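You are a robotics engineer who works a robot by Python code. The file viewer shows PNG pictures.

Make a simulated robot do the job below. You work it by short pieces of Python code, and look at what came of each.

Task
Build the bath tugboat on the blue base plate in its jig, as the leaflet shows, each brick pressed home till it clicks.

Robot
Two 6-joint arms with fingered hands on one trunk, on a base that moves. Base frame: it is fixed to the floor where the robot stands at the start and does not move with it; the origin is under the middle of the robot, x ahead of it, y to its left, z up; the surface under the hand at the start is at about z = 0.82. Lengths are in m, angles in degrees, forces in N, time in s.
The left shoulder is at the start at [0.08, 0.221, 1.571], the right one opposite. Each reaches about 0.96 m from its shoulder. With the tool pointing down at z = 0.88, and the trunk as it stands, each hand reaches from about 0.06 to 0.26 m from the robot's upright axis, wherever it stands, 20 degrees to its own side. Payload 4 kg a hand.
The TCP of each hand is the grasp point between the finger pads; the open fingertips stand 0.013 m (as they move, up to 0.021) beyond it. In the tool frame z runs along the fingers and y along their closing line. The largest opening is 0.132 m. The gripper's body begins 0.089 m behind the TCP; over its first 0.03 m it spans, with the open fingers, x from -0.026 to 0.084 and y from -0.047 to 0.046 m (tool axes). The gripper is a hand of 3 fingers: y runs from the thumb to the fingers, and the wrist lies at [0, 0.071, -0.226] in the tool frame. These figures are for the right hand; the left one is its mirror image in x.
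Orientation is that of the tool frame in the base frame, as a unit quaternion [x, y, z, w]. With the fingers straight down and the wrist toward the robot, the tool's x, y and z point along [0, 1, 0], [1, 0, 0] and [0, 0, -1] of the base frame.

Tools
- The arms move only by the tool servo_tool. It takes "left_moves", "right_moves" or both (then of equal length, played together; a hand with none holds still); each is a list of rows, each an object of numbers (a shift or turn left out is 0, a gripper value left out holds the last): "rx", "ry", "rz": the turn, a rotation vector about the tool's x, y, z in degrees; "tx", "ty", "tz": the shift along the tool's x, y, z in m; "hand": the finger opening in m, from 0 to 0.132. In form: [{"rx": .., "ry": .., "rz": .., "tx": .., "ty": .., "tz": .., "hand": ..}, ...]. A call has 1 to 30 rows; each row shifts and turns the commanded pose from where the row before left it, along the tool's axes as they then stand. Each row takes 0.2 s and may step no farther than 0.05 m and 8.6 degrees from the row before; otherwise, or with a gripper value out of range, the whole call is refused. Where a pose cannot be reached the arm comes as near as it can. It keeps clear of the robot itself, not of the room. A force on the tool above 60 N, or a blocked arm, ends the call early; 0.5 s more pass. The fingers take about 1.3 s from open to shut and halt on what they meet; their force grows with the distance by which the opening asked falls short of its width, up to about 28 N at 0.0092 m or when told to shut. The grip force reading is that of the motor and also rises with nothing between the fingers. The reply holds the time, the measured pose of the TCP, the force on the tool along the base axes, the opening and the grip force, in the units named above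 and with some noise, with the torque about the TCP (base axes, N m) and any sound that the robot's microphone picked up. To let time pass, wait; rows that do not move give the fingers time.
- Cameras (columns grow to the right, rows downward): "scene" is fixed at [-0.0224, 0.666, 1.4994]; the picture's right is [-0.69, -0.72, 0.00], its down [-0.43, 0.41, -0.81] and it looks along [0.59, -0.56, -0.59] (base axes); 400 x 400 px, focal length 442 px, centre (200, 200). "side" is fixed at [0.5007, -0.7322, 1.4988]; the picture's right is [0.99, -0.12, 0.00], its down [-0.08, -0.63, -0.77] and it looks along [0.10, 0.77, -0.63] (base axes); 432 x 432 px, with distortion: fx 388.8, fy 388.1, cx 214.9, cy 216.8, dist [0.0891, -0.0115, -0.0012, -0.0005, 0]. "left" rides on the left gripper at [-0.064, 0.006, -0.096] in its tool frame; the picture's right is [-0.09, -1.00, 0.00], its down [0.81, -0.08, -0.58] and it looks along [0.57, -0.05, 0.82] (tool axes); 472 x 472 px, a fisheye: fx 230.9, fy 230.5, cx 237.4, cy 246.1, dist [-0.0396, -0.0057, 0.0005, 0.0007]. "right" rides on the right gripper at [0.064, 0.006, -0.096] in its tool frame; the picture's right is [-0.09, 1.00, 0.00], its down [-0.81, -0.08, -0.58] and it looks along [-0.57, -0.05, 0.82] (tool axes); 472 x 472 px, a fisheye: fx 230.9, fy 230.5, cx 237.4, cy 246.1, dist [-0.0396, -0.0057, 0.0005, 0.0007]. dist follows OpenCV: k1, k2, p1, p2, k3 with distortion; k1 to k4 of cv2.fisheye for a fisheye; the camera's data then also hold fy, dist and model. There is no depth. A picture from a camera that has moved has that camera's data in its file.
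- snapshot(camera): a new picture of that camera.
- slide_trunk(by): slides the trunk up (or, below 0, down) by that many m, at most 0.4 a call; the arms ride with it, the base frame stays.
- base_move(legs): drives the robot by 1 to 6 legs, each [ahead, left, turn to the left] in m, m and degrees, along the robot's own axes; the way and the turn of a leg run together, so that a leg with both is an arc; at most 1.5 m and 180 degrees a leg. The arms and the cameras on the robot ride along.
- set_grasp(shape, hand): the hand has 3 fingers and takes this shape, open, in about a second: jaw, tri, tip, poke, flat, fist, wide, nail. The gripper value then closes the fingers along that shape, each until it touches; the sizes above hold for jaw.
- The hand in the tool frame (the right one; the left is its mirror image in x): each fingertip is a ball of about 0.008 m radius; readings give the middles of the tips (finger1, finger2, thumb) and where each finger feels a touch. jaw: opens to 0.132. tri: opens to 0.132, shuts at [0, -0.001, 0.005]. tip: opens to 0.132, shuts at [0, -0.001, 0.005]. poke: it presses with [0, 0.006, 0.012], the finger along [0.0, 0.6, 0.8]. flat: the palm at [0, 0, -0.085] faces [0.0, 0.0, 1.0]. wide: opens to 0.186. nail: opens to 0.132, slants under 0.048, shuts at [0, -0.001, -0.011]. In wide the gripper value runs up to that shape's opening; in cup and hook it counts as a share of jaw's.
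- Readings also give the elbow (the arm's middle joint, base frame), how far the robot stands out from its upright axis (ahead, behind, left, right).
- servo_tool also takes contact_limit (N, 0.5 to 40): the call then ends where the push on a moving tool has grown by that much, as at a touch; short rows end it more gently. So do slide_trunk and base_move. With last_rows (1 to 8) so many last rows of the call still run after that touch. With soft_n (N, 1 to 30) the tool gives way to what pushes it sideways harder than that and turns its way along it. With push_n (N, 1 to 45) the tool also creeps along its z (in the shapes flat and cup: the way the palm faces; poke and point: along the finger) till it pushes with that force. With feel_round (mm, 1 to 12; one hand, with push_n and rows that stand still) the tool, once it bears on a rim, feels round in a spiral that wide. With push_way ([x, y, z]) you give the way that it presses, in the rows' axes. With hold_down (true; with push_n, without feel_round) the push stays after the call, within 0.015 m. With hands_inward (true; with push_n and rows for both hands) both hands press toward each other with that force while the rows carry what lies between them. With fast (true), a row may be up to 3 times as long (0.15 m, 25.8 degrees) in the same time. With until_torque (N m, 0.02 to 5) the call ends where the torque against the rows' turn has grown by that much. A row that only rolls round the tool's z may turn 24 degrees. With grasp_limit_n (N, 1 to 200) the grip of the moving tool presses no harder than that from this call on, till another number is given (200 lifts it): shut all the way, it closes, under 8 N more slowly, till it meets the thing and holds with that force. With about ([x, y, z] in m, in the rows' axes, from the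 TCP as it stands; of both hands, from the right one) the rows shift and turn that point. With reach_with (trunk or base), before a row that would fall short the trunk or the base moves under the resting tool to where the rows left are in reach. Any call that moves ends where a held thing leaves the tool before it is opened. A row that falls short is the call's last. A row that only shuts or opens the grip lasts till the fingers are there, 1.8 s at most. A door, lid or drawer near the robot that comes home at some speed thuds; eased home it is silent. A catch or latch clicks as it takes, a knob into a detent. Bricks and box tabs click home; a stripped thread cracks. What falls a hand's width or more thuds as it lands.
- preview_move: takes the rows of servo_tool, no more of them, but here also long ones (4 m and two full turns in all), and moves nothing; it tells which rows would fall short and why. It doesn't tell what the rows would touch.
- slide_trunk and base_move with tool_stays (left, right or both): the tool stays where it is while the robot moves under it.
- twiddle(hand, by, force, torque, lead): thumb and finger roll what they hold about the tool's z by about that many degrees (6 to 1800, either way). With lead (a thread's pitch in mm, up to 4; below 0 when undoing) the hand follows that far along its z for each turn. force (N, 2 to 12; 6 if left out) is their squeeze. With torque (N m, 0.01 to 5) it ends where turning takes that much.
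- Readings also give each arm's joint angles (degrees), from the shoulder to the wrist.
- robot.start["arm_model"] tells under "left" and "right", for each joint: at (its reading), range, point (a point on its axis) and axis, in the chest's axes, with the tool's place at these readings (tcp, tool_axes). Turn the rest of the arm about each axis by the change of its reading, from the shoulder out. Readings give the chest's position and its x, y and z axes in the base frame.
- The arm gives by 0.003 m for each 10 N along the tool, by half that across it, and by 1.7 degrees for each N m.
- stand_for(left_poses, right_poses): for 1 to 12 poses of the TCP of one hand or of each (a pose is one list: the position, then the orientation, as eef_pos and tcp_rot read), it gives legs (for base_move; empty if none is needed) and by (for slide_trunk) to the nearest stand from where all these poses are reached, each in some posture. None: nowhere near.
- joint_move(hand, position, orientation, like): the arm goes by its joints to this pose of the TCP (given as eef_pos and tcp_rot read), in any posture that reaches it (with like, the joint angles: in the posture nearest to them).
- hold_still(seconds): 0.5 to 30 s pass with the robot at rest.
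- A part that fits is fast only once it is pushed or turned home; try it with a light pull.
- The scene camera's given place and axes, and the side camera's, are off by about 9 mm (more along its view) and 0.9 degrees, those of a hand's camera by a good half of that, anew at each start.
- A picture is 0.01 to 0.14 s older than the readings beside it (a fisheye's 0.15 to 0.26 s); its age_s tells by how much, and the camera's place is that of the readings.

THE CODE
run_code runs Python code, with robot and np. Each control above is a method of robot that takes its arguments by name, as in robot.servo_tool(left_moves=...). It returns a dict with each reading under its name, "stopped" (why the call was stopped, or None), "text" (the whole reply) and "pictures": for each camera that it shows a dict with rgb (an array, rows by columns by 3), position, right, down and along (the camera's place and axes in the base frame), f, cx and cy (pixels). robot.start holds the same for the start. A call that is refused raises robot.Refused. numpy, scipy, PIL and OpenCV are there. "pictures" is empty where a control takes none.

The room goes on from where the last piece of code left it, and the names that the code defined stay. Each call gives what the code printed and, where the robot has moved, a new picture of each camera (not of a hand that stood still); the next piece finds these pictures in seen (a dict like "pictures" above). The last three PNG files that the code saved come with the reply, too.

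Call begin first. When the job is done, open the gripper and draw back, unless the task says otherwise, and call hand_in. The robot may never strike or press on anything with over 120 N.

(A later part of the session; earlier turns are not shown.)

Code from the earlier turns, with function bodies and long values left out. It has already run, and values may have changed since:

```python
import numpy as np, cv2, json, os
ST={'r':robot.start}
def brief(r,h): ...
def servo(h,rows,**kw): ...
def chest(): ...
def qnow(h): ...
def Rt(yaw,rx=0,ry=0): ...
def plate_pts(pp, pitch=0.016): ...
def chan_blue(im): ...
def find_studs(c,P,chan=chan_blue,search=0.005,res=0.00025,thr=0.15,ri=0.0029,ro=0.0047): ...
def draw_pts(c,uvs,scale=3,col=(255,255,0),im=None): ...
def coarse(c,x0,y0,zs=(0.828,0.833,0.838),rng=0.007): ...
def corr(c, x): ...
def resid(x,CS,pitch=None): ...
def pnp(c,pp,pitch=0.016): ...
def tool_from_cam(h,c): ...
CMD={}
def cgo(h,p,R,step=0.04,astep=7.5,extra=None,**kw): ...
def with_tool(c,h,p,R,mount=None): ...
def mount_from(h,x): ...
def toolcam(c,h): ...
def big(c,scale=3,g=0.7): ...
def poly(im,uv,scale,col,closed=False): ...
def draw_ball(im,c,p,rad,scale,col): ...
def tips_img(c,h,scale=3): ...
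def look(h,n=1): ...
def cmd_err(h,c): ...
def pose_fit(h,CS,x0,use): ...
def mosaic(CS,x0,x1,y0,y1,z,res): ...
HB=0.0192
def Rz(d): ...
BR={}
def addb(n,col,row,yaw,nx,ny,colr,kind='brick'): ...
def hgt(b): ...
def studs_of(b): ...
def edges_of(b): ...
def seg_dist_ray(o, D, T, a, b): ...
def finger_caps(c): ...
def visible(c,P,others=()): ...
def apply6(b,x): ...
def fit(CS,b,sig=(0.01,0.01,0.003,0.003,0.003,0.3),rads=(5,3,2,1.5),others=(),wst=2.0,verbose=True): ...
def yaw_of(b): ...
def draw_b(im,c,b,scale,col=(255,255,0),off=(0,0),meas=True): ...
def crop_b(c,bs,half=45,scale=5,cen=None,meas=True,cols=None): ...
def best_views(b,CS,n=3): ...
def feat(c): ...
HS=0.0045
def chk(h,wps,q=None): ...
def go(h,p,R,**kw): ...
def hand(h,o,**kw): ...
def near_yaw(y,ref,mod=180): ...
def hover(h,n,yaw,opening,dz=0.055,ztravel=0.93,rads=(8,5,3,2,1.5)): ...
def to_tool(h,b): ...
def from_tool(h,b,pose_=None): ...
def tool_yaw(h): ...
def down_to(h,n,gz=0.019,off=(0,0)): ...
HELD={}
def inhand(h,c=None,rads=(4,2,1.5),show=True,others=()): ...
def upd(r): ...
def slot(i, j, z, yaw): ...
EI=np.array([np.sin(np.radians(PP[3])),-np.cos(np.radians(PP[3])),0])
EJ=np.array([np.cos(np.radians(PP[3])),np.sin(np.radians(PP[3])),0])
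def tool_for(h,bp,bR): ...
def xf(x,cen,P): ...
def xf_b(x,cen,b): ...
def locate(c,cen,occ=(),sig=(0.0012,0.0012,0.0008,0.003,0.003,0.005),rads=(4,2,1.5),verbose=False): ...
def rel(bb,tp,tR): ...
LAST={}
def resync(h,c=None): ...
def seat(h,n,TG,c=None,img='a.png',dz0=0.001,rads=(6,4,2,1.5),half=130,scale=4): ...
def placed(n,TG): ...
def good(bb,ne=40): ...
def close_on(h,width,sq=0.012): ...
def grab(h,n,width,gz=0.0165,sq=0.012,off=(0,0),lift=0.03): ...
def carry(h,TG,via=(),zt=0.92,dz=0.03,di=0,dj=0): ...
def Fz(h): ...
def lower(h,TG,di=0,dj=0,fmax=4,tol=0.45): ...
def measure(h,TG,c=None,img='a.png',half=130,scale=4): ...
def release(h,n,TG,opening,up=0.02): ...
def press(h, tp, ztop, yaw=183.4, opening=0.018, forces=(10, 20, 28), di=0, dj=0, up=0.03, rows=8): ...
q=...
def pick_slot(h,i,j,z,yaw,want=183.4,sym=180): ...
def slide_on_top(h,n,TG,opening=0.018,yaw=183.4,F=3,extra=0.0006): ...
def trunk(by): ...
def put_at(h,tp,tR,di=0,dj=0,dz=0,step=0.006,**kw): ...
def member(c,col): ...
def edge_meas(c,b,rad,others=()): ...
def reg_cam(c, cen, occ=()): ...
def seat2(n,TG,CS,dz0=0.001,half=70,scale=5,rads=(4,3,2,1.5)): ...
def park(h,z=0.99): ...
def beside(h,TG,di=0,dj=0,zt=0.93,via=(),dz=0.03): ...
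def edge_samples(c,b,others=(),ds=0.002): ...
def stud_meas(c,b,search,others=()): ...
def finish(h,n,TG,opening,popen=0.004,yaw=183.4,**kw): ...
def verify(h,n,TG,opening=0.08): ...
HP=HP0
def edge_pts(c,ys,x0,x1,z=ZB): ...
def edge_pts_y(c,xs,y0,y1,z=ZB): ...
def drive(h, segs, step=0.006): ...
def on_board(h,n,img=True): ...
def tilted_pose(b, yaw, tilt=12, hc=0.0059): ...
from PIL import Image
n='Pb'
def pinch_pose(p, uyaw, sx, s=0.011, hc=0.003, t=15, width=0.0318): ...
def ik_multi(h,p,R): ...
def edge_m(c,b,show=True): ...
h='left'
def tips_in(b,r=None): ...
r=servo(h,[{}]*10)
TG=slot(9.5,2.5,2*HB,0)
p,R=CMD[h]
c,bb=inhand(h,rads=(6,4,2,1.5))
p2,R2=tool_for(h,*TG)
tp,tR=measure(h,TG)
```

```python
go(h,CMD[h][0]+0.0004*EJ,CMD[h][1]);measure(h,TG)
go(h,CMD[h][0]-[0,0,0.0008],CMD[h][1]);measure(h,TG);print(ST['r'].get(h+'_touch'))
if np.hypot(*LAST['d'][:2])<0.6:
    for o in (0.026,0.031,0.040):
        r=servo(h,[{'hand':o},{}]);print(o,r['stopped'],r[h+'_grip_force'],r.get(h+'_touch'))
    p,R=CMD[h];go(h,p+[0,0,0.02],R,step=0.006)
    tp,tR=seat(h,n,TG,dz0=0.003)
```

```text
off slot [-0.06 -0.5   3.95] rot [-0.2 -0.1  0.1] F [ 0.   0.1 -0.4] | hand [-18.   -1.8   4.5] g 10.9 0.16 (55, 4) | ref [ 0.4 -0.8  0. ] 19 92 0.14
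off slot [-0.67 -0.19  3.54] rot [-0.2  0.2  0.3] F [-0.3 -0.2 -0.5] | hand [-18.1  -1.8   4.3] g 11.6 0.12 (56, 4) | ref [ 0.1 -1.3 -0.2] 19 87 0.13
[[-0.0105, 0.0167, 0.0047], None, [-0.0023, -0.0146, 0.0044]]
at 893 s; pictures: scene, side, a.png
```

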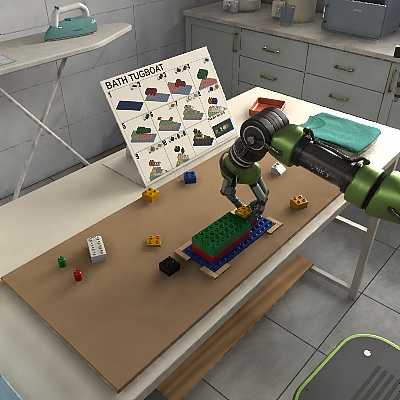

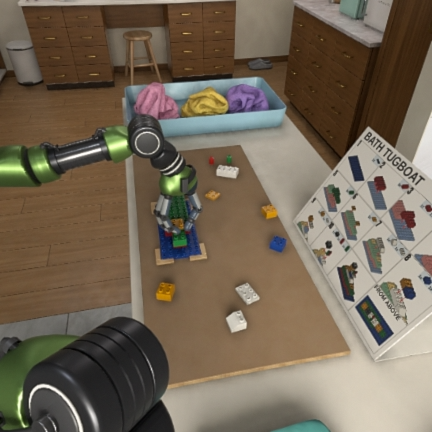

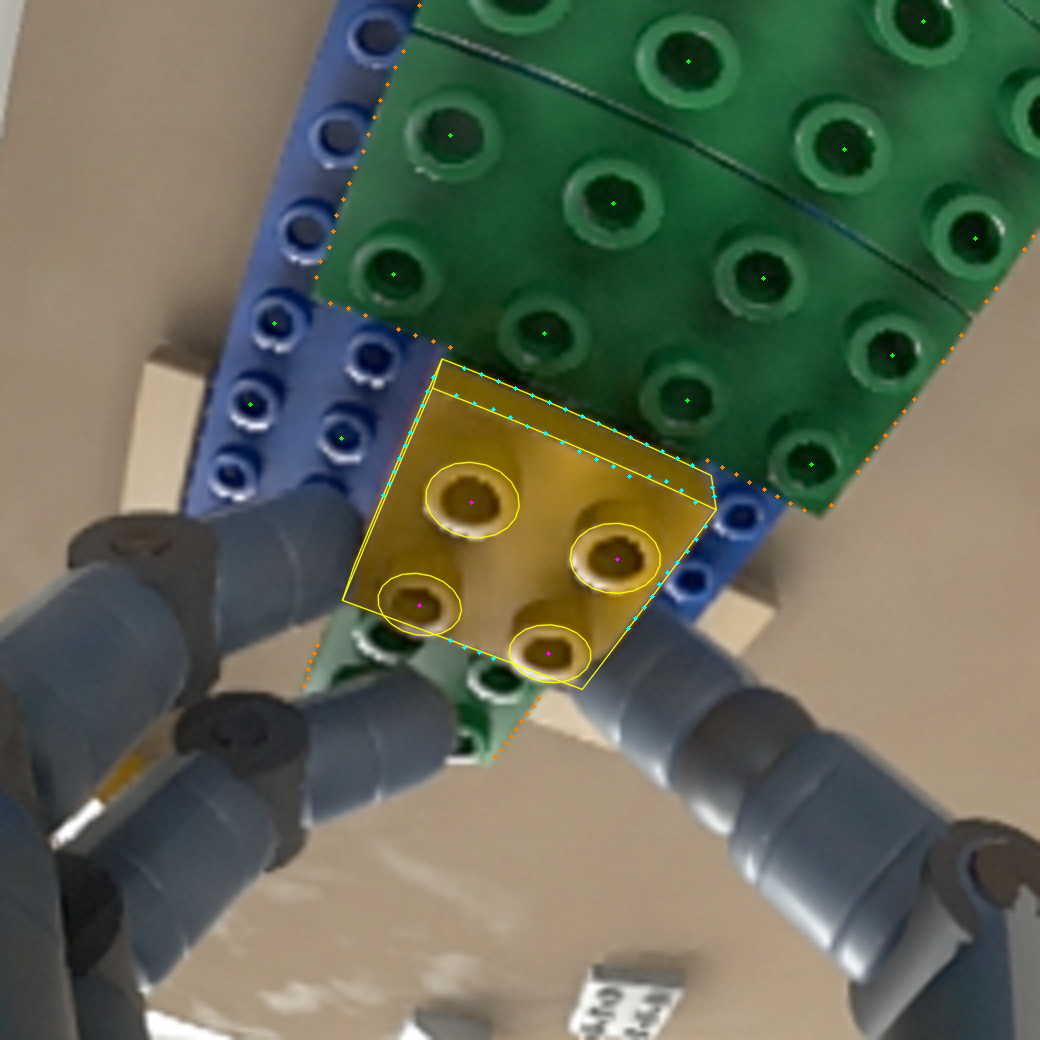

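```python
go(h,CMD[h][0]+0.0005*EI-[0,0,0.0006],CMD[h][1]);servo(h,[{},{}]);measure(h,TG);print(ST['r'].get(h+'_touch'))
if np.hypot(*LAST['d'][:2])<0.75:
    for o in (0.026,0.031,0.040):
        r=servo(h,[{'hand':o},{}]);print(o,r['stopped'],r[h+'_grip_force'],r.get(h+'_touch'))
    p,R=CMD[h];go(h,p+[0,0,0.02],R,step=0.006)
    tp,tR=seat(h,n,TG,dz0=0.003)
```

```text
off slot [0.17 0.23 3.46] rot [-0.2  0.9  0.3] F [0.4 0.2 0.7] | hand [-18.   -1.9   4.1] g 11.4 0.10 (54, 4) | ref [-0.2 -1.  -0.5] 19 103 0.17
[[-0.0095, 0.017, 0.0048], None, [-0.002, -0.0139, 0.0041]]
0.026 None 0.1 [[-0.0099, 0.0171, 0.0044], None, [-0.0021, -0.0143, 0.0041]]
0.031 None 0.1 None
0.04 None 0.2 None
Pb off slot (i,j,z) mm [-0.66 -0.59  3.89] rot [ 0.87 -0.92  3.75] res 0.11 (70, 4) | ref [ 0.2 -0.7  0.1] 28 118 0.13
at 899 s; pictures: scene, left, side, a.png
```

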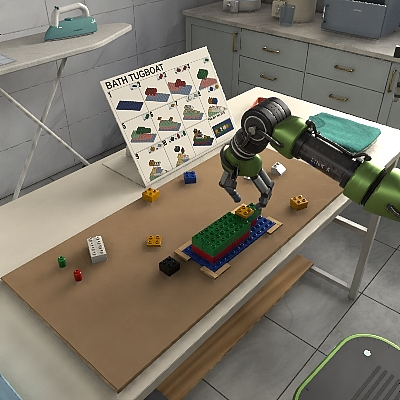

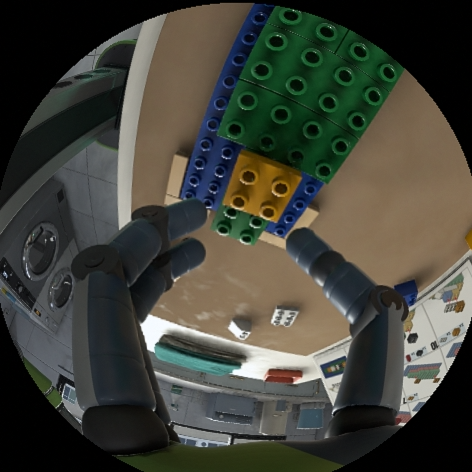

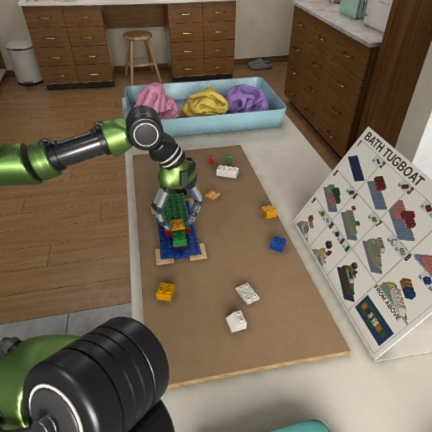

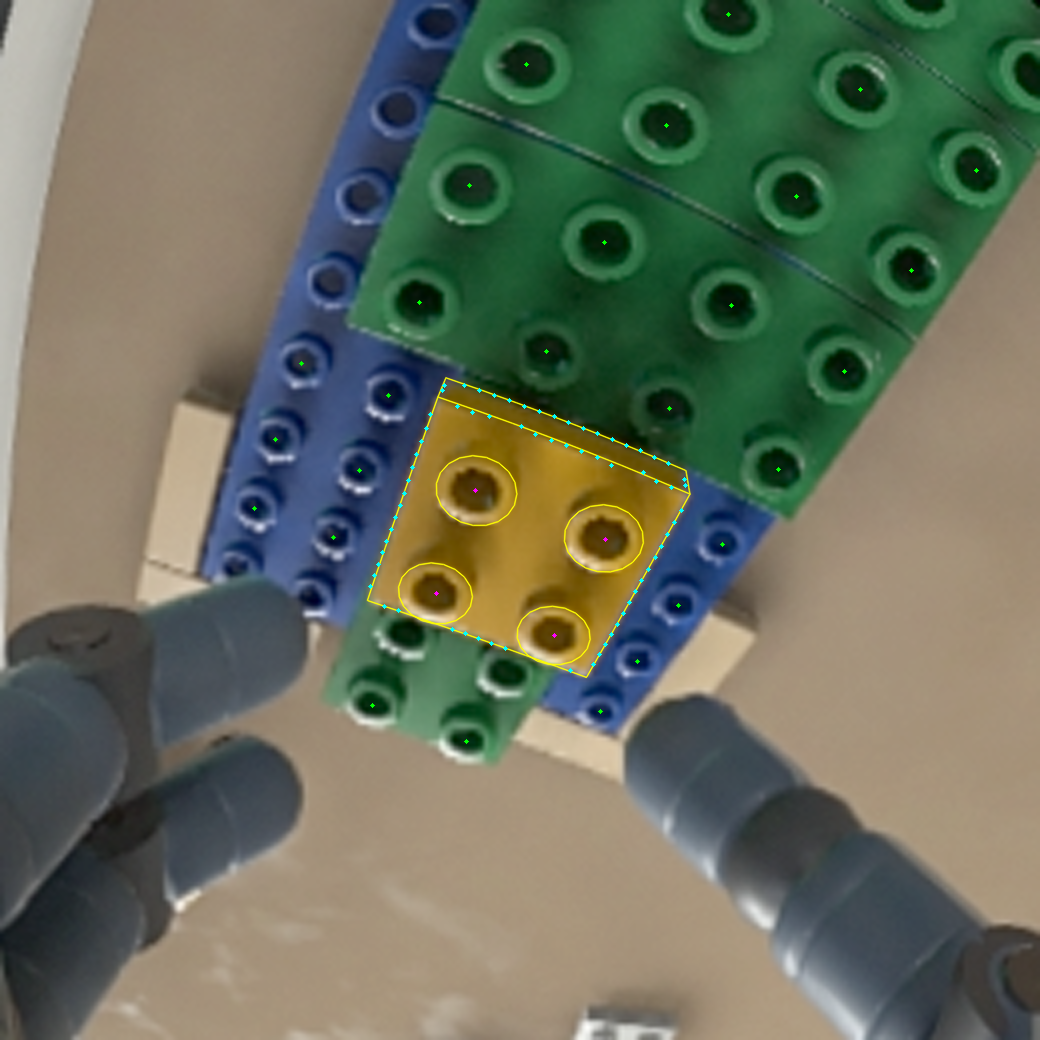

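```python
ck=press(h,tp,tp[2]+HP+HS,yaw=273.4,opening=0.002,forces=(6,))
hand(h,0.06);resync(h)
tp,tR=seat(h,n,TG,dz0=0.003)
```

```text
t=908.0 left p=[0.5015 0.0118 0.902 ] yaw=-86.7 z=[ 0.0019  0.0021 -1.    ] F=[0.3, 2.1, 6.4] T=[0.0, -0.03, -0.01] open=0.0 g=24.9 stop=None
no click
Pb off slot (i,j,z) mm [-0.84 -1.06  4.95] rot [0.08 0.5  3.72] res 0.18 (75, 4) | ref [ 1.9 -0.   1. ] 45 249 0.14
at 911 s; pictures: scene, left, side, a.png
```

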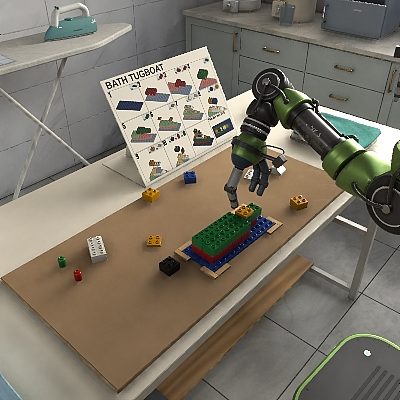

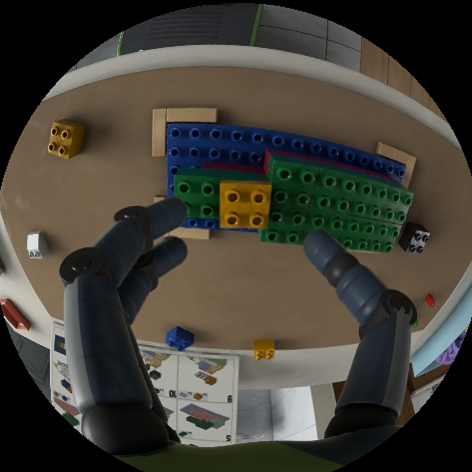

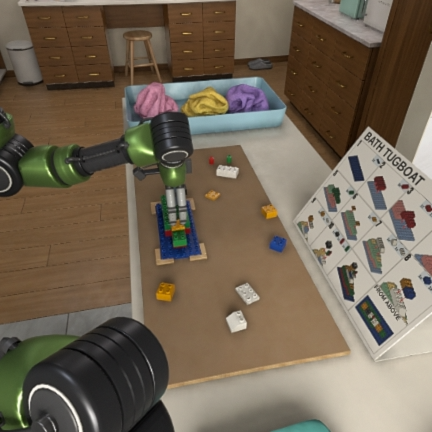

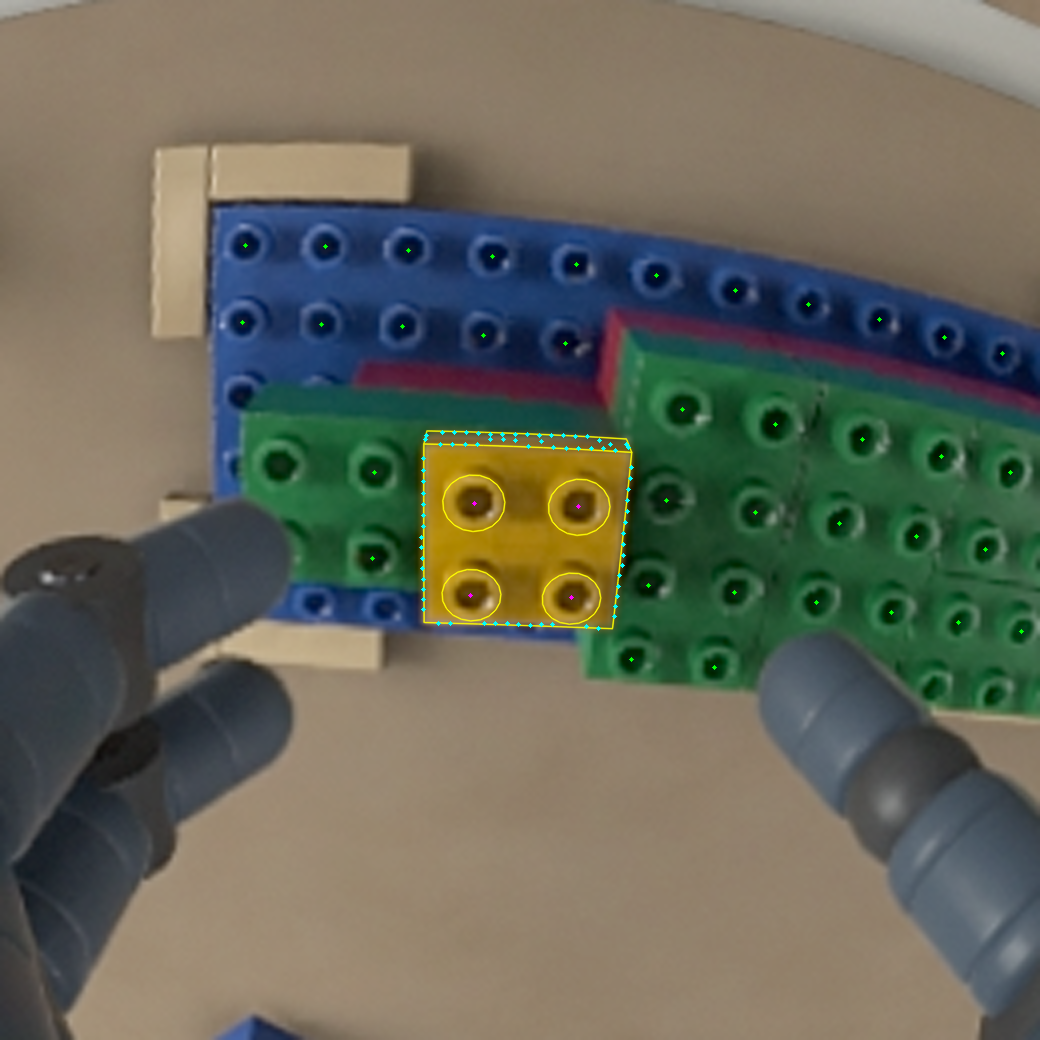

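```python
pe,Re=pinch_pose([0.765,0.20,0.83],3.8,1,s=0.012)
ps,Rs=pinch_pose(slot(1.5,2.5,2*HB+0.02,0)[0],3.4,1,s=0.012)
for dy in (0.05,0,-0.05,-0.1,-0.15):
    o=np.array([0,dy+0.2205,0])
    print(dy,'edge',ik_multi('left',pe-o,Re),'stern',ik_multi('left',ps-o,Rs),'bow',ik_multi('left',TG[0]+[0,0,0.03]-o,Rt(183.4)),'push',ik_multi('left',np.array([0.775,0.2,0.848])-o,Rt(183.8)),ik_multi('left',np.array([0.61,0.2,0.848])-o,Rt(229.6)))
```

```text
0.05 edge [array([-13.,  42.,   0.,  29., -37., -82., -45.]), array([-13.,  42.,   0.,  29., 143.,  82., 135.])] stern [] bow [array([ -45.,   -1.,    0.,  105.,  -30.,  -77., -132.])] push [array([  -8.,   27.,    0.,   56.,  -11.,  -45., -163.])] [array([ -17.,    5.,    0.,   88.,  -37.,  -78., -110.])]
0 edge [array([ -8.,  38.,   0.,  36., -37., -81., -50.]), array([ -8.,  38.,   0.,  36., 143.,  81., 130.])] stern [array([ -25.,   -7.,    0.,  110.,  -38., -115.,  -55.]), array([-25.,  -7.,   0., 110., 142., 115., 125.])] bow [array([ -39.,   -6.,    0.,  110.,  -27.,  -74., -137.])] push [array([  -3.,   26.,    0.,   58.,   -6.,  -45., -171.])] [array([ -11.,    3.,    0.,   90.,  -35.,  -74., -116.])]
-0.05 edge [array([ -3.,  37.,   0.,  39., -38., -80., -55.]), array([ -3.,  37.,   0.,  39., 142.,  80., 125.])] stern [array([ -17.,  -10.,    0.,  113.,  -38., -110.,  -61.]), array([-17., -10.,   0., 113., 142., 110., 119.])] bow [array([ -32.,  -11.,    0.,  114.,  -23.,  -71., -144.])] push [] [array([  -3.,    2.,    0.,   91.,  -33.,  -70., -122.])]
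-0.1 edge [array([  2.,  36.,   0.,  39., -38., -77., -59.]), array([  2.,  36.,   0.,  39., 142.,  77., 121.])] stern [array([  -8.,  -11.,    0.,  114.,  -38., -104.,  -69.]), array([ -8., -11.,   0., 114., 142., 104., 112.])] bow [array([ -23.,  -14.,    0.,  118.,  -18.,  -67., -152.])] push [] [array([   4.,    2.,    0.,   91.,  -30.,  -66., -129.])]
-0.15 edge [array([  7.,  37.,   0.,  37., -39., -73., -62.]), array([  7.,  38.,   0.,  37., 141.,  73., 118.])] stern [array([  1., -12.,   0., 115., -38., -99., -76.]), array([  1., -12.,   0., 115., 142.,  99., 104.])] bow [array([ -13.,  -17.,    0.,  120.,  -12.,  -65., -162.])] push [array([ 13.,  29.,   0.,  53.,   9., -43., 166.])] [array([  11.,    3.,    0.,   90.,  -27.,  -63., -136.])]
at 911 s; pictures: none, as the robot has not moved
```

```python
def base_to(y,x=None):
    r0=ST['r']['robot x, y, heading'];a=np.radians(r0[2]);d=np.array([(0 if x is None else x-r0[0]),y-r0[1]])
    r=upd(robot.base_move(legs=[[float(d[0]*np.cos(a)+d[1]*np.sin(a)),float(-d[0]*np.sin(a)+d[1]*np.cos(a)),0]]));print(r['stopped'],r['robot x, y, heading'],r['chest position'])
    assert not r['stopped'];resync('left');resync('right')
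BR[n]=dict(LAST['bb'])
p,R=CMD[h];go(h,[p[0],p[1],0.98],R,step=0.02);go(h,[0.52,0.05,0.98],Rt(215))
base_to(0.04)
q=TG[0]+0.0025*EI
go(h,[q[0],q[1],0.96],Rt(185),extra={'hand':0.044})
go(h,[q[0],q[1],TG[0][2]+0.042],Rt(185),step=0.015)
tp,tR=seat(h,n,TG,dz0=0.0045);print(tips_in(LAST['bb']))
```

```text
limit left [0.502 0.013 0.955] [ -10.   -4.    0.  116.  -44. -115.  -95.] 0.0
  limit left [0.502 0.013 0.98 ] [ -10.   -5.    0.  121.  -44. -115.  -98.] 0.056
Traceback (most recent call last):
  File "code126", line 7, in <module>
    p,R=CMD[h];go(h,[p[0],p[1],0.98],R,step=0.02);go(h,[0.52,0.05,0.98],Rt(215))
               ~~^^^^^^^^^^^^^^^^^^^^^^^^^^^^^^^^
  File "code33", line 20, in go
    assert chk(h,[(p,R)]),'reach'
           ~~~^^^^^^^^^^^
AssertionError: reach
at 911 s; pictures: none, as the robot has not moved
```

```python
p,R=CMD[h];print(p)
go(h,[p[0],p[1],0.94],Rt(230));go(h,[0.52,0.05,0.98],Rt(215))
base_to(0.04)
q=TG[0]+0.0025*EI
go(h,[q[0],q[1],0.96],Rt(185),extra={'hand':0.044})
go(h,[q[0],q[1],TG[0][2]+0.042],Rt(185),step=0.015)
tp,tR=seat(h,n,TG,dz0=0.0045);print(tips_in(LAST['bb']))
```

```text
[0.5019 0.0129 0.9304]
None [0.0888, 0.0395, 0.1] [0.0914, 0.0374, 1.4617]
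Pb off slot (i,j,z) mm [-0.66 -0.75  4.57] rot [ 0.53 -0.48  3.73] res 0.09 (73, 4) | ref [ 0.9  1.1 -0.9] 33 157 0.14
[[-28.8   8.1  32.3]
 [-30.1 -15.9  32.8]
 [ 31.4  -5.5  34.1]]
at 921 s; pictures: scene, right, left, side, a.png
```

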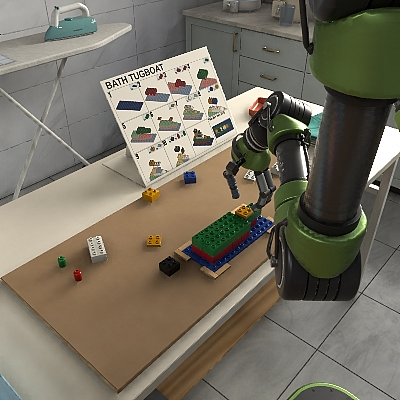

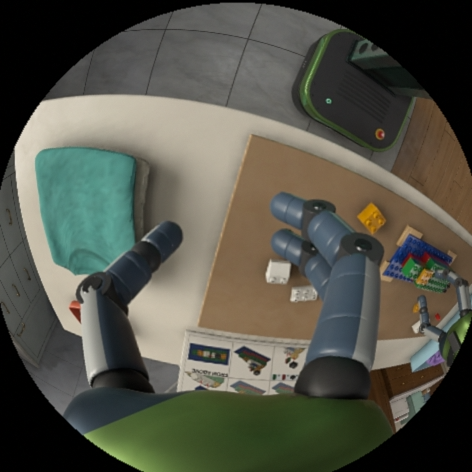

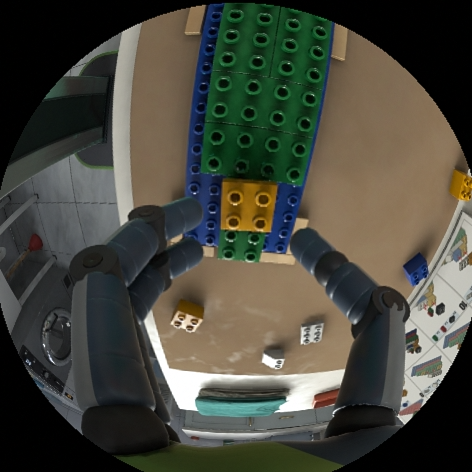

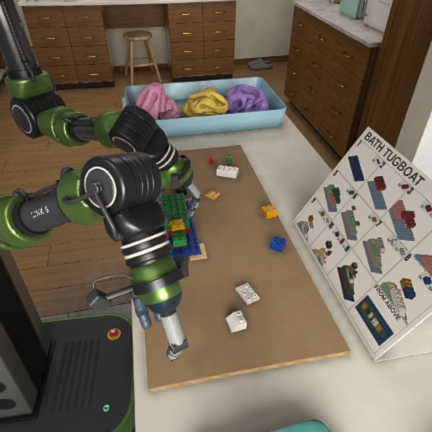

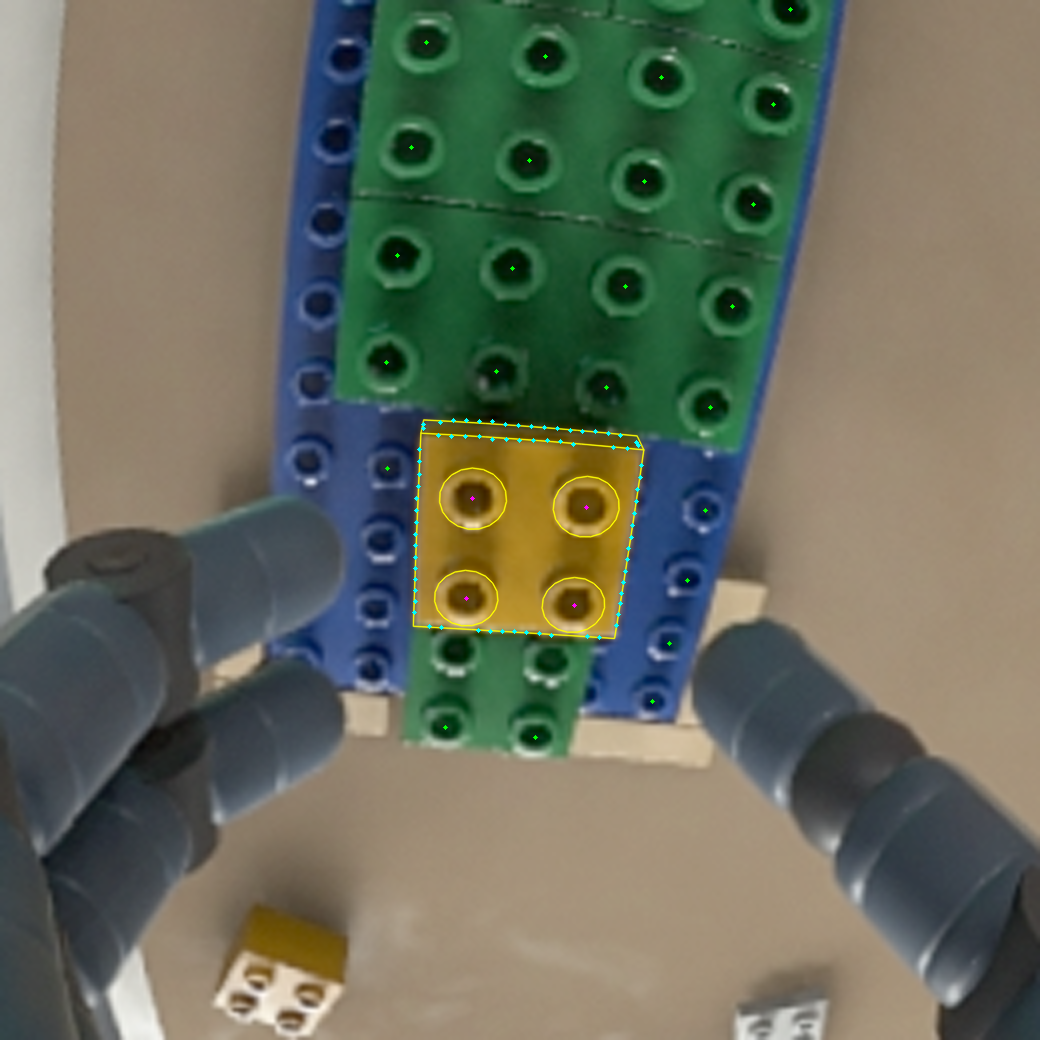

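```python
BR[n]=dict(LAST['bb'])
q=tp+0.0006*EI+0.0003*EJ
hand(h,0.040)
go(h,[q[0],q[1],tp[2]+0.025],Rt(183.4),step=0.008)
r=go(h,[q[0],q[1],tp[2]+0.0045+0.0087],Rt(183.4),step=0.004);brief(r,h)
tp,tR=seat(h,n,TG,dz0=0.0045);print(tips_in(LAST['bb']),ST['r'].get(h+'_touch'))
HELD[h]=to_tool(h,LAST['bb'])
for o in (0.034,0.030,0.026):
    r=servo(h,[{'hand':o},{},{}]);print(o,r['stopped'],r[h+'_opening'],r[h+'_grip_force'],r[h+'_mean force'],r.get(h+'_touch'))
tp,tR=measure(h,TG);print(tips_in(LAST['bb']))
```

```text
t=923.8 left p=[0.5008 0.0123 0.8905] yaw=-176.6 z=[ 0.0014  0.0015 -1.    ] F=[0.7, -0.6, 0.4] T=[0.0, 0.01, 0.02] open=0.0393 g=0.1 stop=None
Pb off slot (i,j,z) mm [-0.36 -0.75  4.21] rot [ 0.38 -0.69  3.66] res 0.10 (68, 4) | ref [ 1.8  0.7 -0.3] 26 128 0.11
[[-26.7  13.2   3.9]
 [-28.2 -10.9   3.3]
 [ 29.   -2.7   4.4]] [[-0.0159, 0.0296, 0.0136], None, None]
0.034 None 0.0342 0.1 [-0.34, -0.66, 0.09] [[-0.0168, 0.0267, 0.0137], None, None]
0.03 None 0.0295 0.1 [-0.02, -0.45, -0.36] [[-0.0148, 0.0209, 0.0107], None, None]
0.026 None 0.0275 4.3 [-0.08, -0.66, -0.22] [[-0.0124, 0.0171, 0.0068], [0.0102, 0.0148, 0.0052], [0.0002, -0.0158, 0.0039]]
off slot [ 0.25 -0.94  4.5 ] rot [ 1.2 -1.6  0.4] F [-0.2 -0.8 -0.1] | hand [0.  0.4 8. ] g 3.2 0.10 (46, 4) | ref [ 1.7  0.7 -0.3] 26 125 0.14
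[[-21.6  12.1   3.5]
 [-22.  -11.4   2.5]
 [ 23.1   0.    3.7]]
at 928 s; pictures: scene, left, side, a.png
```

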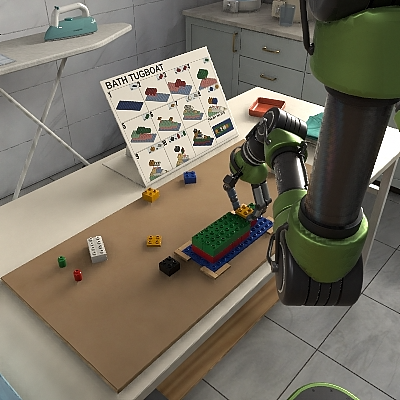

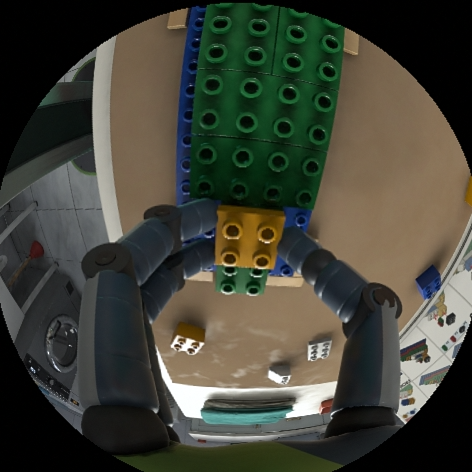

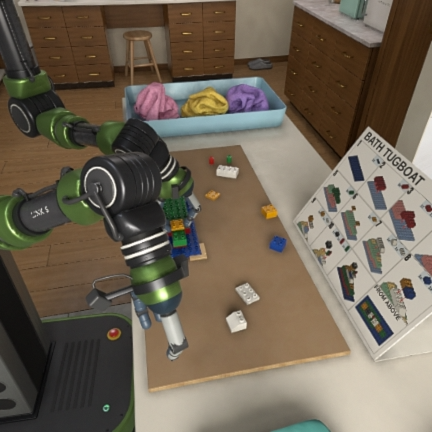

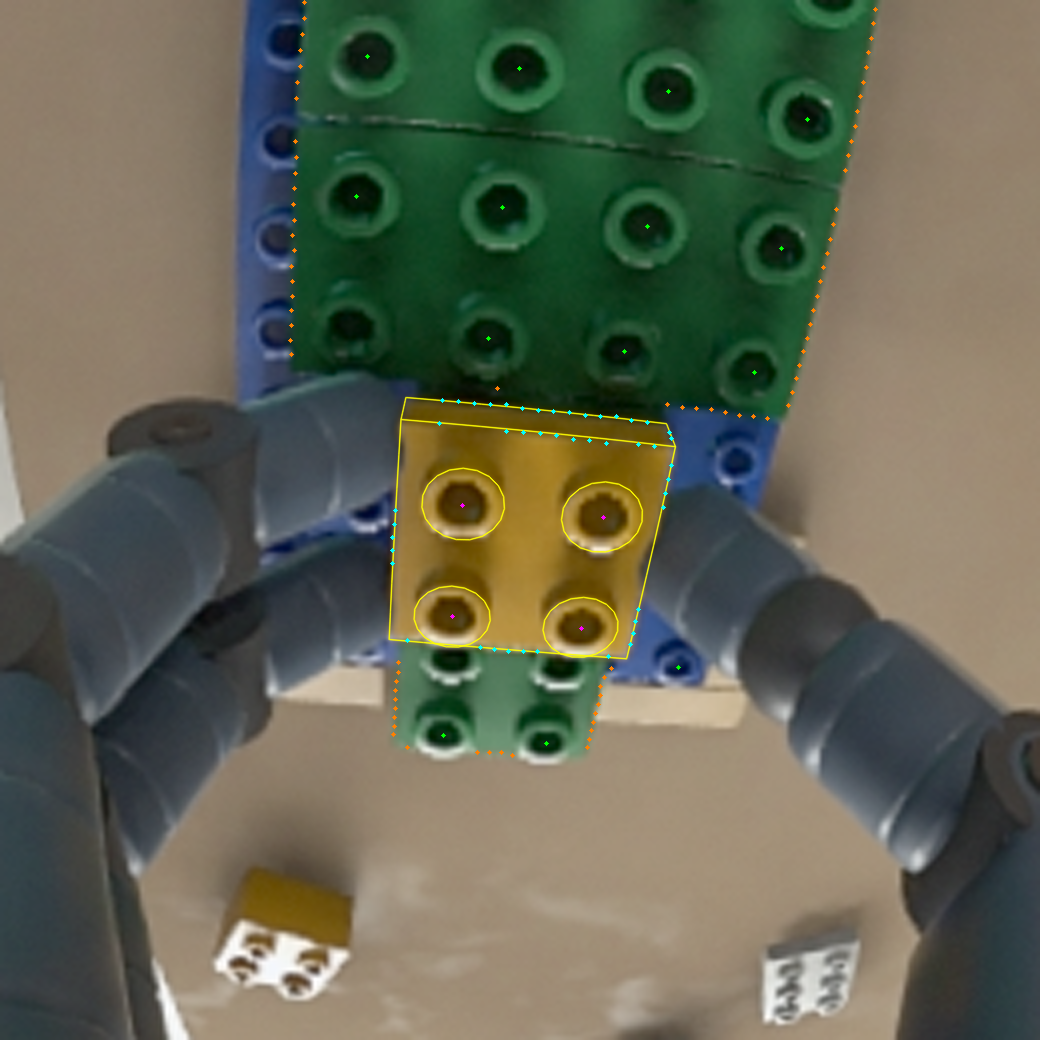

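```python
for k in range(3):
    d=LAST['d']
    if np.hypot(d[0]-0.1,d[1])<0.35: break
    go(h,CMD[h][0]-0.9e-3*((d[0]-0.1)*EI+d[1]*EJ),CMD[h][1]);servo(h,[{}]);tp,tR=measure(h,TG)
for o in (0.031,0.040):
    r=servo(h,[{'hand':o},{}]);print(o,r['stopped'],r[h+'_grip_force'],r.get(h+'_touch'))
p,R=CMD[h];go(h,p+[0,0,0.02],R,step=0.006)
tp,tR=seat(h,n,TG,dz0=0.003)
```

```text
off slot [ 0.07 -0.01  4.98] rot [ 1.1 -1.   0.5] F [-0.4 -1.6  0.1] | hand [-0.1  0.4  7.9] g 4.5 0.13 (48, 4) | ref [ 1.7  0.8 -0.6] 26 123 0.12
0.031 None 0.0 [[-0.0158, 0.0219, 0.013], None, None]
0.04 None 0.0 [[-0.0165, 0.0314, 0.0142], None, None]
Pb off slot (i,j,z) mm [ 0.17 -0.01  3.95] rot [-0.49 -0.29 -0.  ] res 0.09 (71, 4) | ref [ 1.5  1.1 -0.6] 28 144 0.12
at 933 s; pictures: scene, left, side, a.png
```

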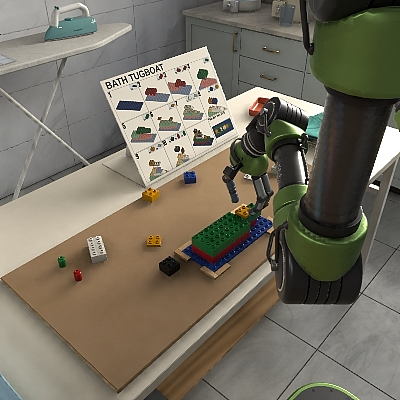

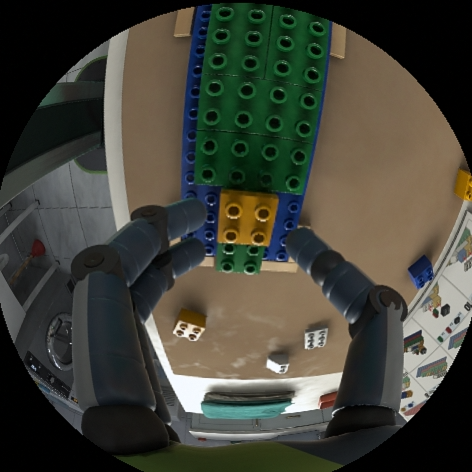

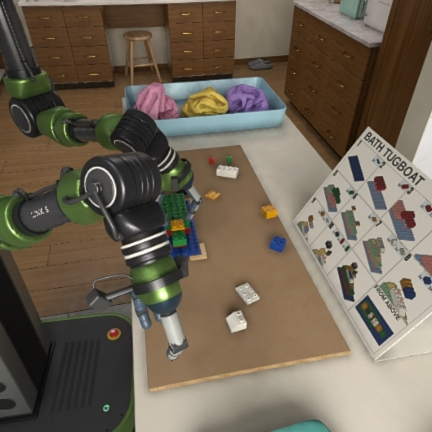

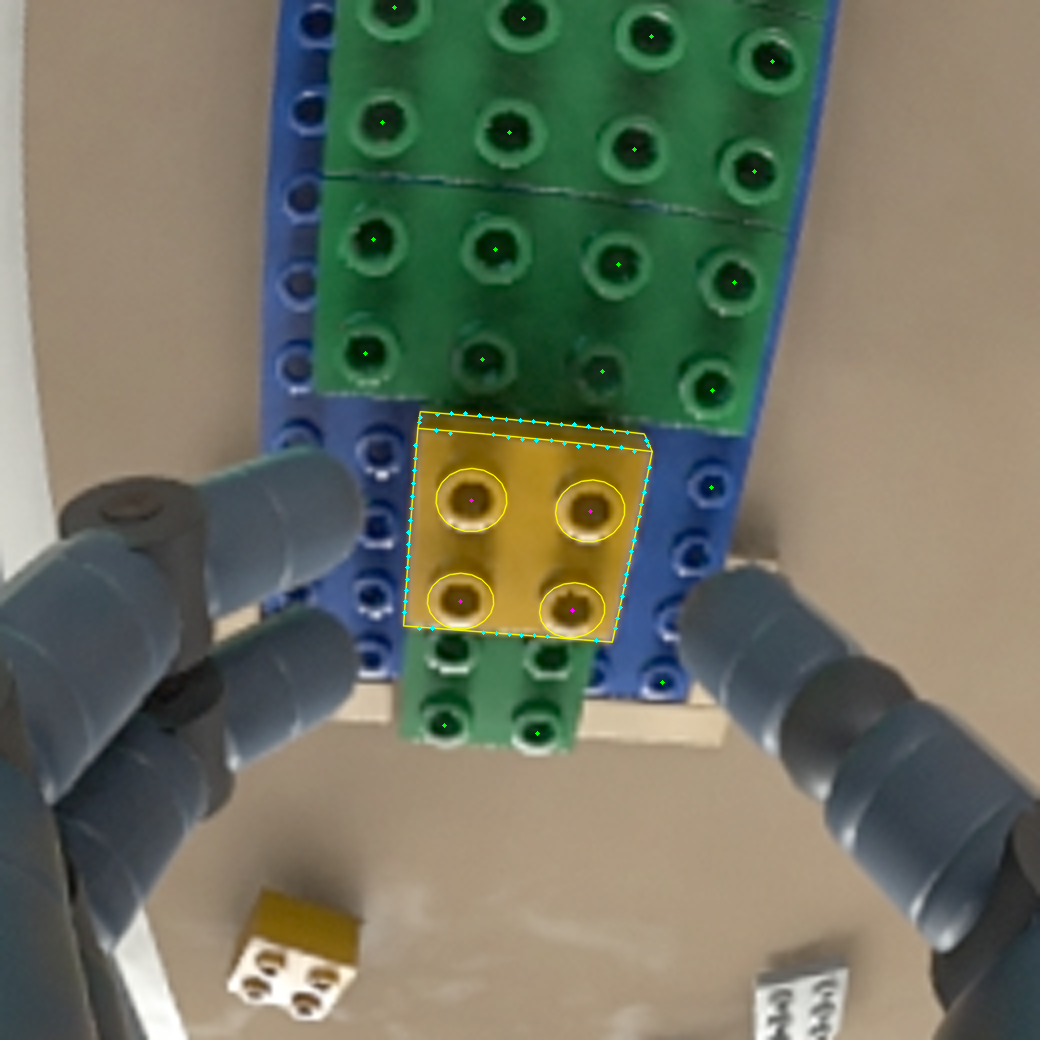

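```python
ck=press(h,tp,tp[2]+HP+HS,yaw=183.4,opening=0.004,forces=(10,20,28))
ok=verify(h,n,TG)
if ck: placed(n,TG)
```

```text
t=939.2 left p=[0.5011 0.0123 0.9018] yaw=-176.7 z=[ 0.0043 -0.0013 -1.    ] F=[-1.5, 1.3, 10.4] T=[0.01, 0.01, -0.01] open=0.0034 g=0.0 stop=None
   [heard] click
t=941.5 left p=[0.5015 0.0122 0.9014] yaw=-176.8 z=[ 0.0071 -0.0012 -1.    ] F=[-1.1, 3.2, 19.9] T=[0.04, 0.0, -0.01] open=0.0031 g=0.0 stop=None
CLICK
Pb off slot (i,j,z) mm [-0.04  0.02  0.54] rot [ 0.25 -0.46  0.04] res 0.09 (60, 4) | ref [0.1 2.1 0.4] 42 171 0.12
home
at 945 s; pictures: scene, left, side, a.png
```

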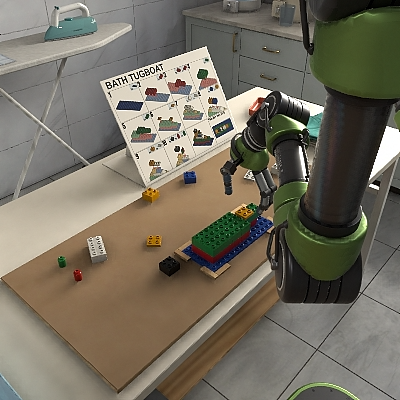

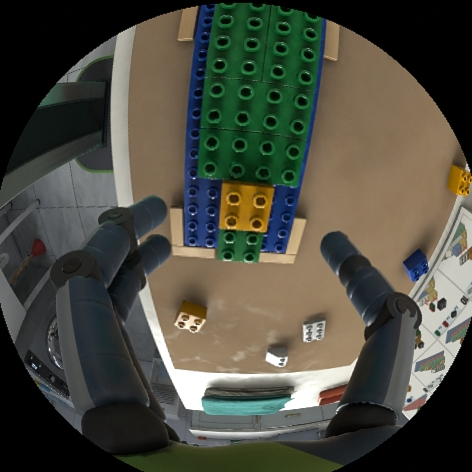

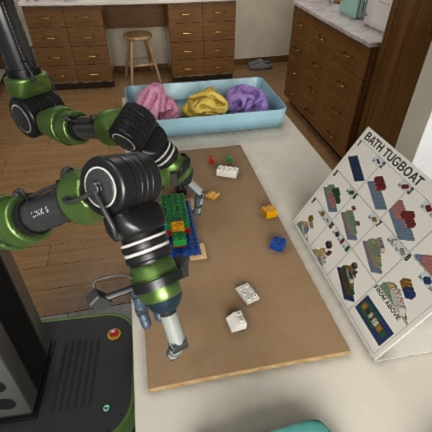

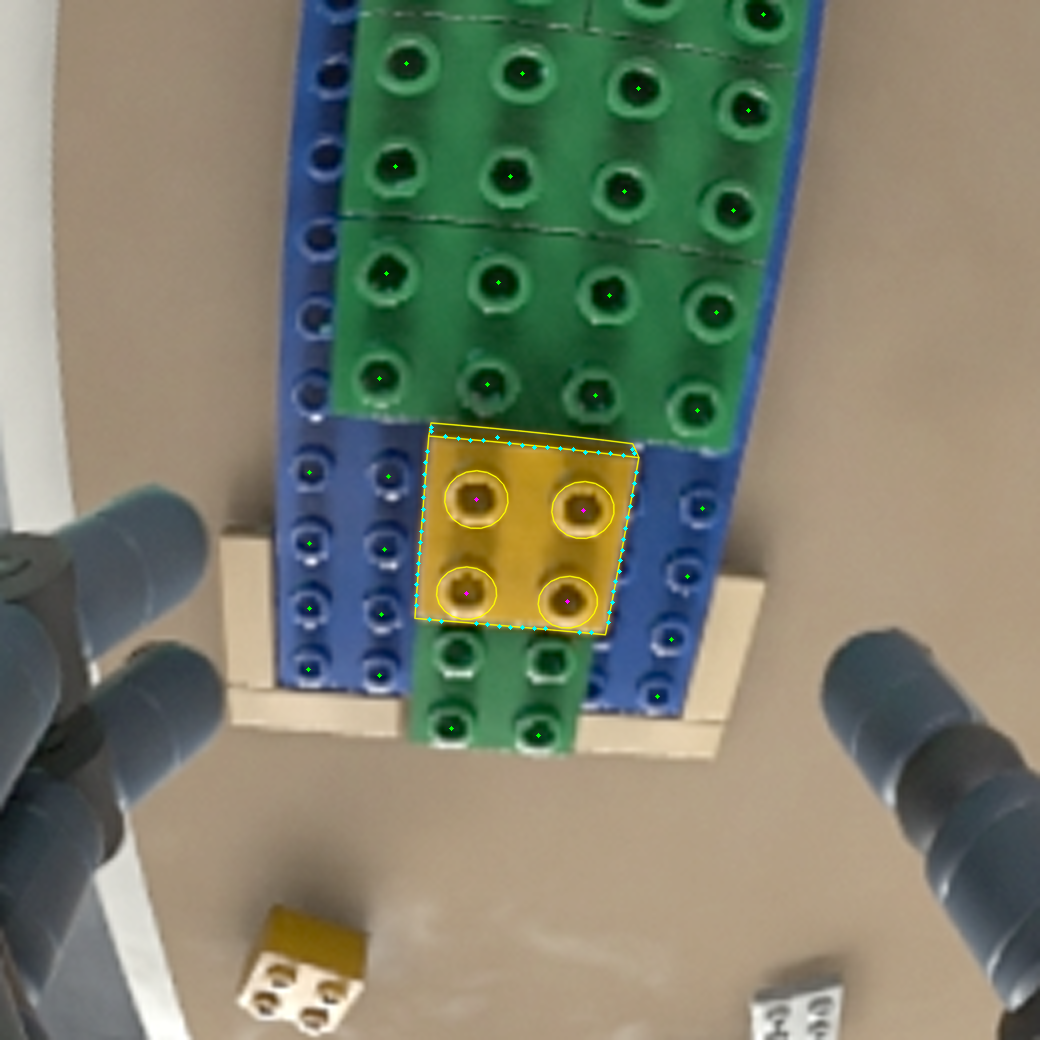

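```python
n='Pa'
c=hover(h,n,229.6,0.050,ztravel=0.94)
c=down_to(h,n,0.0185,off=(0,-0.006));HELD[h]=to_tool(h,BR[n]);print(ST['r'].get(h+'_touch'))
Image.fromarray(crop_b(c,[BR[n]],110,4)).save('a.png')
```

```text
cmd err (array([ 0.5, -0.8, -0.1]), array([-0.11, -0.  , -0.06]))
Pa [0.6105 0.1957 0.8305] yaw 47.7 up [-0. -0.] res 0.21 (71, 4)
t=950.8 left p=[0.6144 0.1992 0.8472] yaw=-132.2 z=[-0.0026 -0.0011 -1.    ] F=[0.8, 1.1, 0.5] T=[0.0, 0.04, 0.01] open=0.0494 g=0.1 stop=None
Pa [0.6111 0.1957 0.8312] yaw 47.8 up [-0. -0.] res 0.11 (71, 4)
in tool mm [ 0.4673  5.5827 17.7931]
None
at 951 s; pictures: scene, left, side, a.png
```

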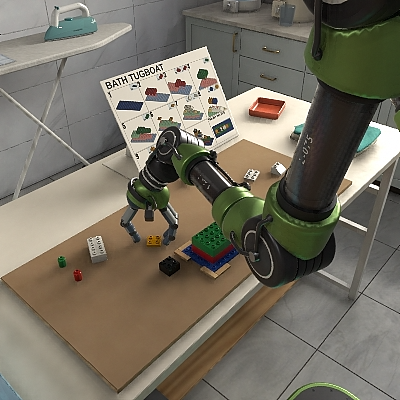

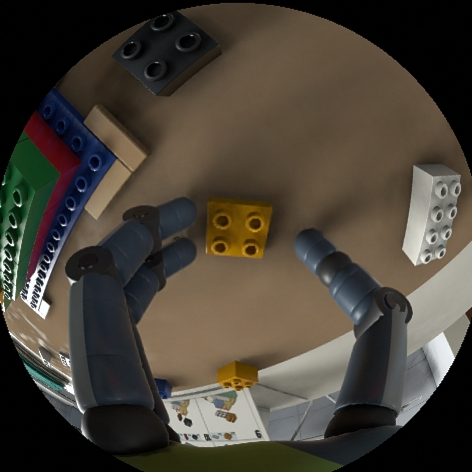

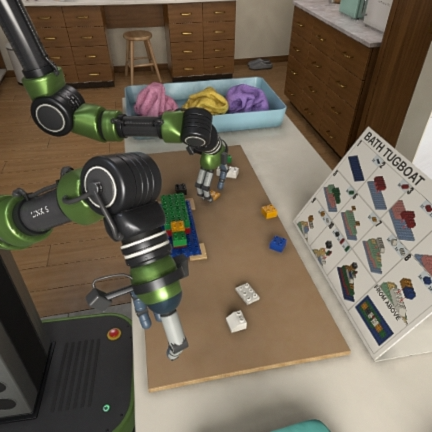

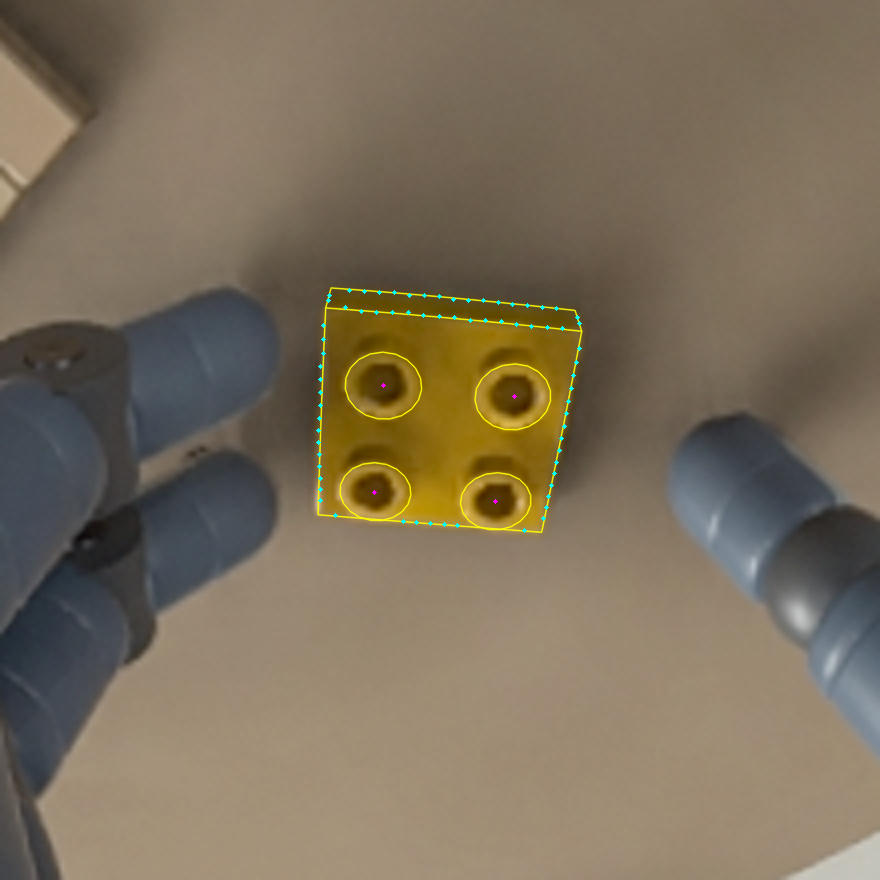

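```python
go(h,CMD[h][0]-[0,0,0.001],CMD[h][1])
drive(h,[(0.007,0)],step=0.003);HELD[h]['p'][1]=0.010
c=on_board(h,n,img=False)
for k in range(3):
    drive(h,[(0.025,-14.6)],step=0.005);c=on_board(h,n,img=(k==2))
    if abs(HELD[h]['p'][0])>0.005: break
```

```text
t=952.8 left p=[0.6186 0.2038 0.8473] yaw=-132.2 z=[-0.0007 -0.0019 -1.    ] F=[-0.7, 0.0, -0.1] T=[0.0, 0.01, 0.01] open=0.0494 g=0.1 stop=None
Pa [0.6115 0.1964 0.8309] yaw 47.4 up [0. 0.] res 0.11 (55, 4)
in tool [ 0.3031 11.7648 17.1658] -89.66833930132724
t=954.9 left p=[0.6382 0.2199 0.8474] yaw=-147.0 z=[ 0. -0. -1.] F=[-0.7, -0.7, 0.6] T=[0.0, 0.03, 0.01] open=0.0498 g=0.0 stop=None
Pa [0.6284 0.2144 0.8316] yaw 33.7 up [0. 0.] res 0.09 (51, 4)
in tool [ 0.5938 12.0439 16.4823] -90.61214501365288
t=956.9 left p=[0.6618 0.2309 0.848 ] yaw=-161.4 z=[-0.0012 -0.0016 -1.    ] F=[-0.4, 0.5, -1.0] T=[0.04, 0.0, 0.02] open=0.0498 g=0.0 stop=None
Pa [0.6498 0.2277 0.8309] yaw 18.7 up [0. 0.] res 0.08 (51, 4)
in tool [ 0.9398 11.8074 17.1383] -90.11595061624915
  limit left [0.685 0.237 0.848] [  -4.   11.    0.   81.   -6.  -52. -170.] 0.0
Traceback (most recent call last):
  File "code132", line 6, in <module>
    drive(h,[(0.025,-14.6)],step=0.005);c=on_board(h,n,img=(k==2))
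    ~~~~~^^^^^^^^^^^^^^^^^^^^^^^^^^^^^^
  File "code95", line 12, in drive
    assert chk(h,wps[::3]+wps[-1:])
           ~~~^^^^^^^^^^^^^^^^^^^^^
AssertionError
at 957 s; pictures: scene, left, side
```

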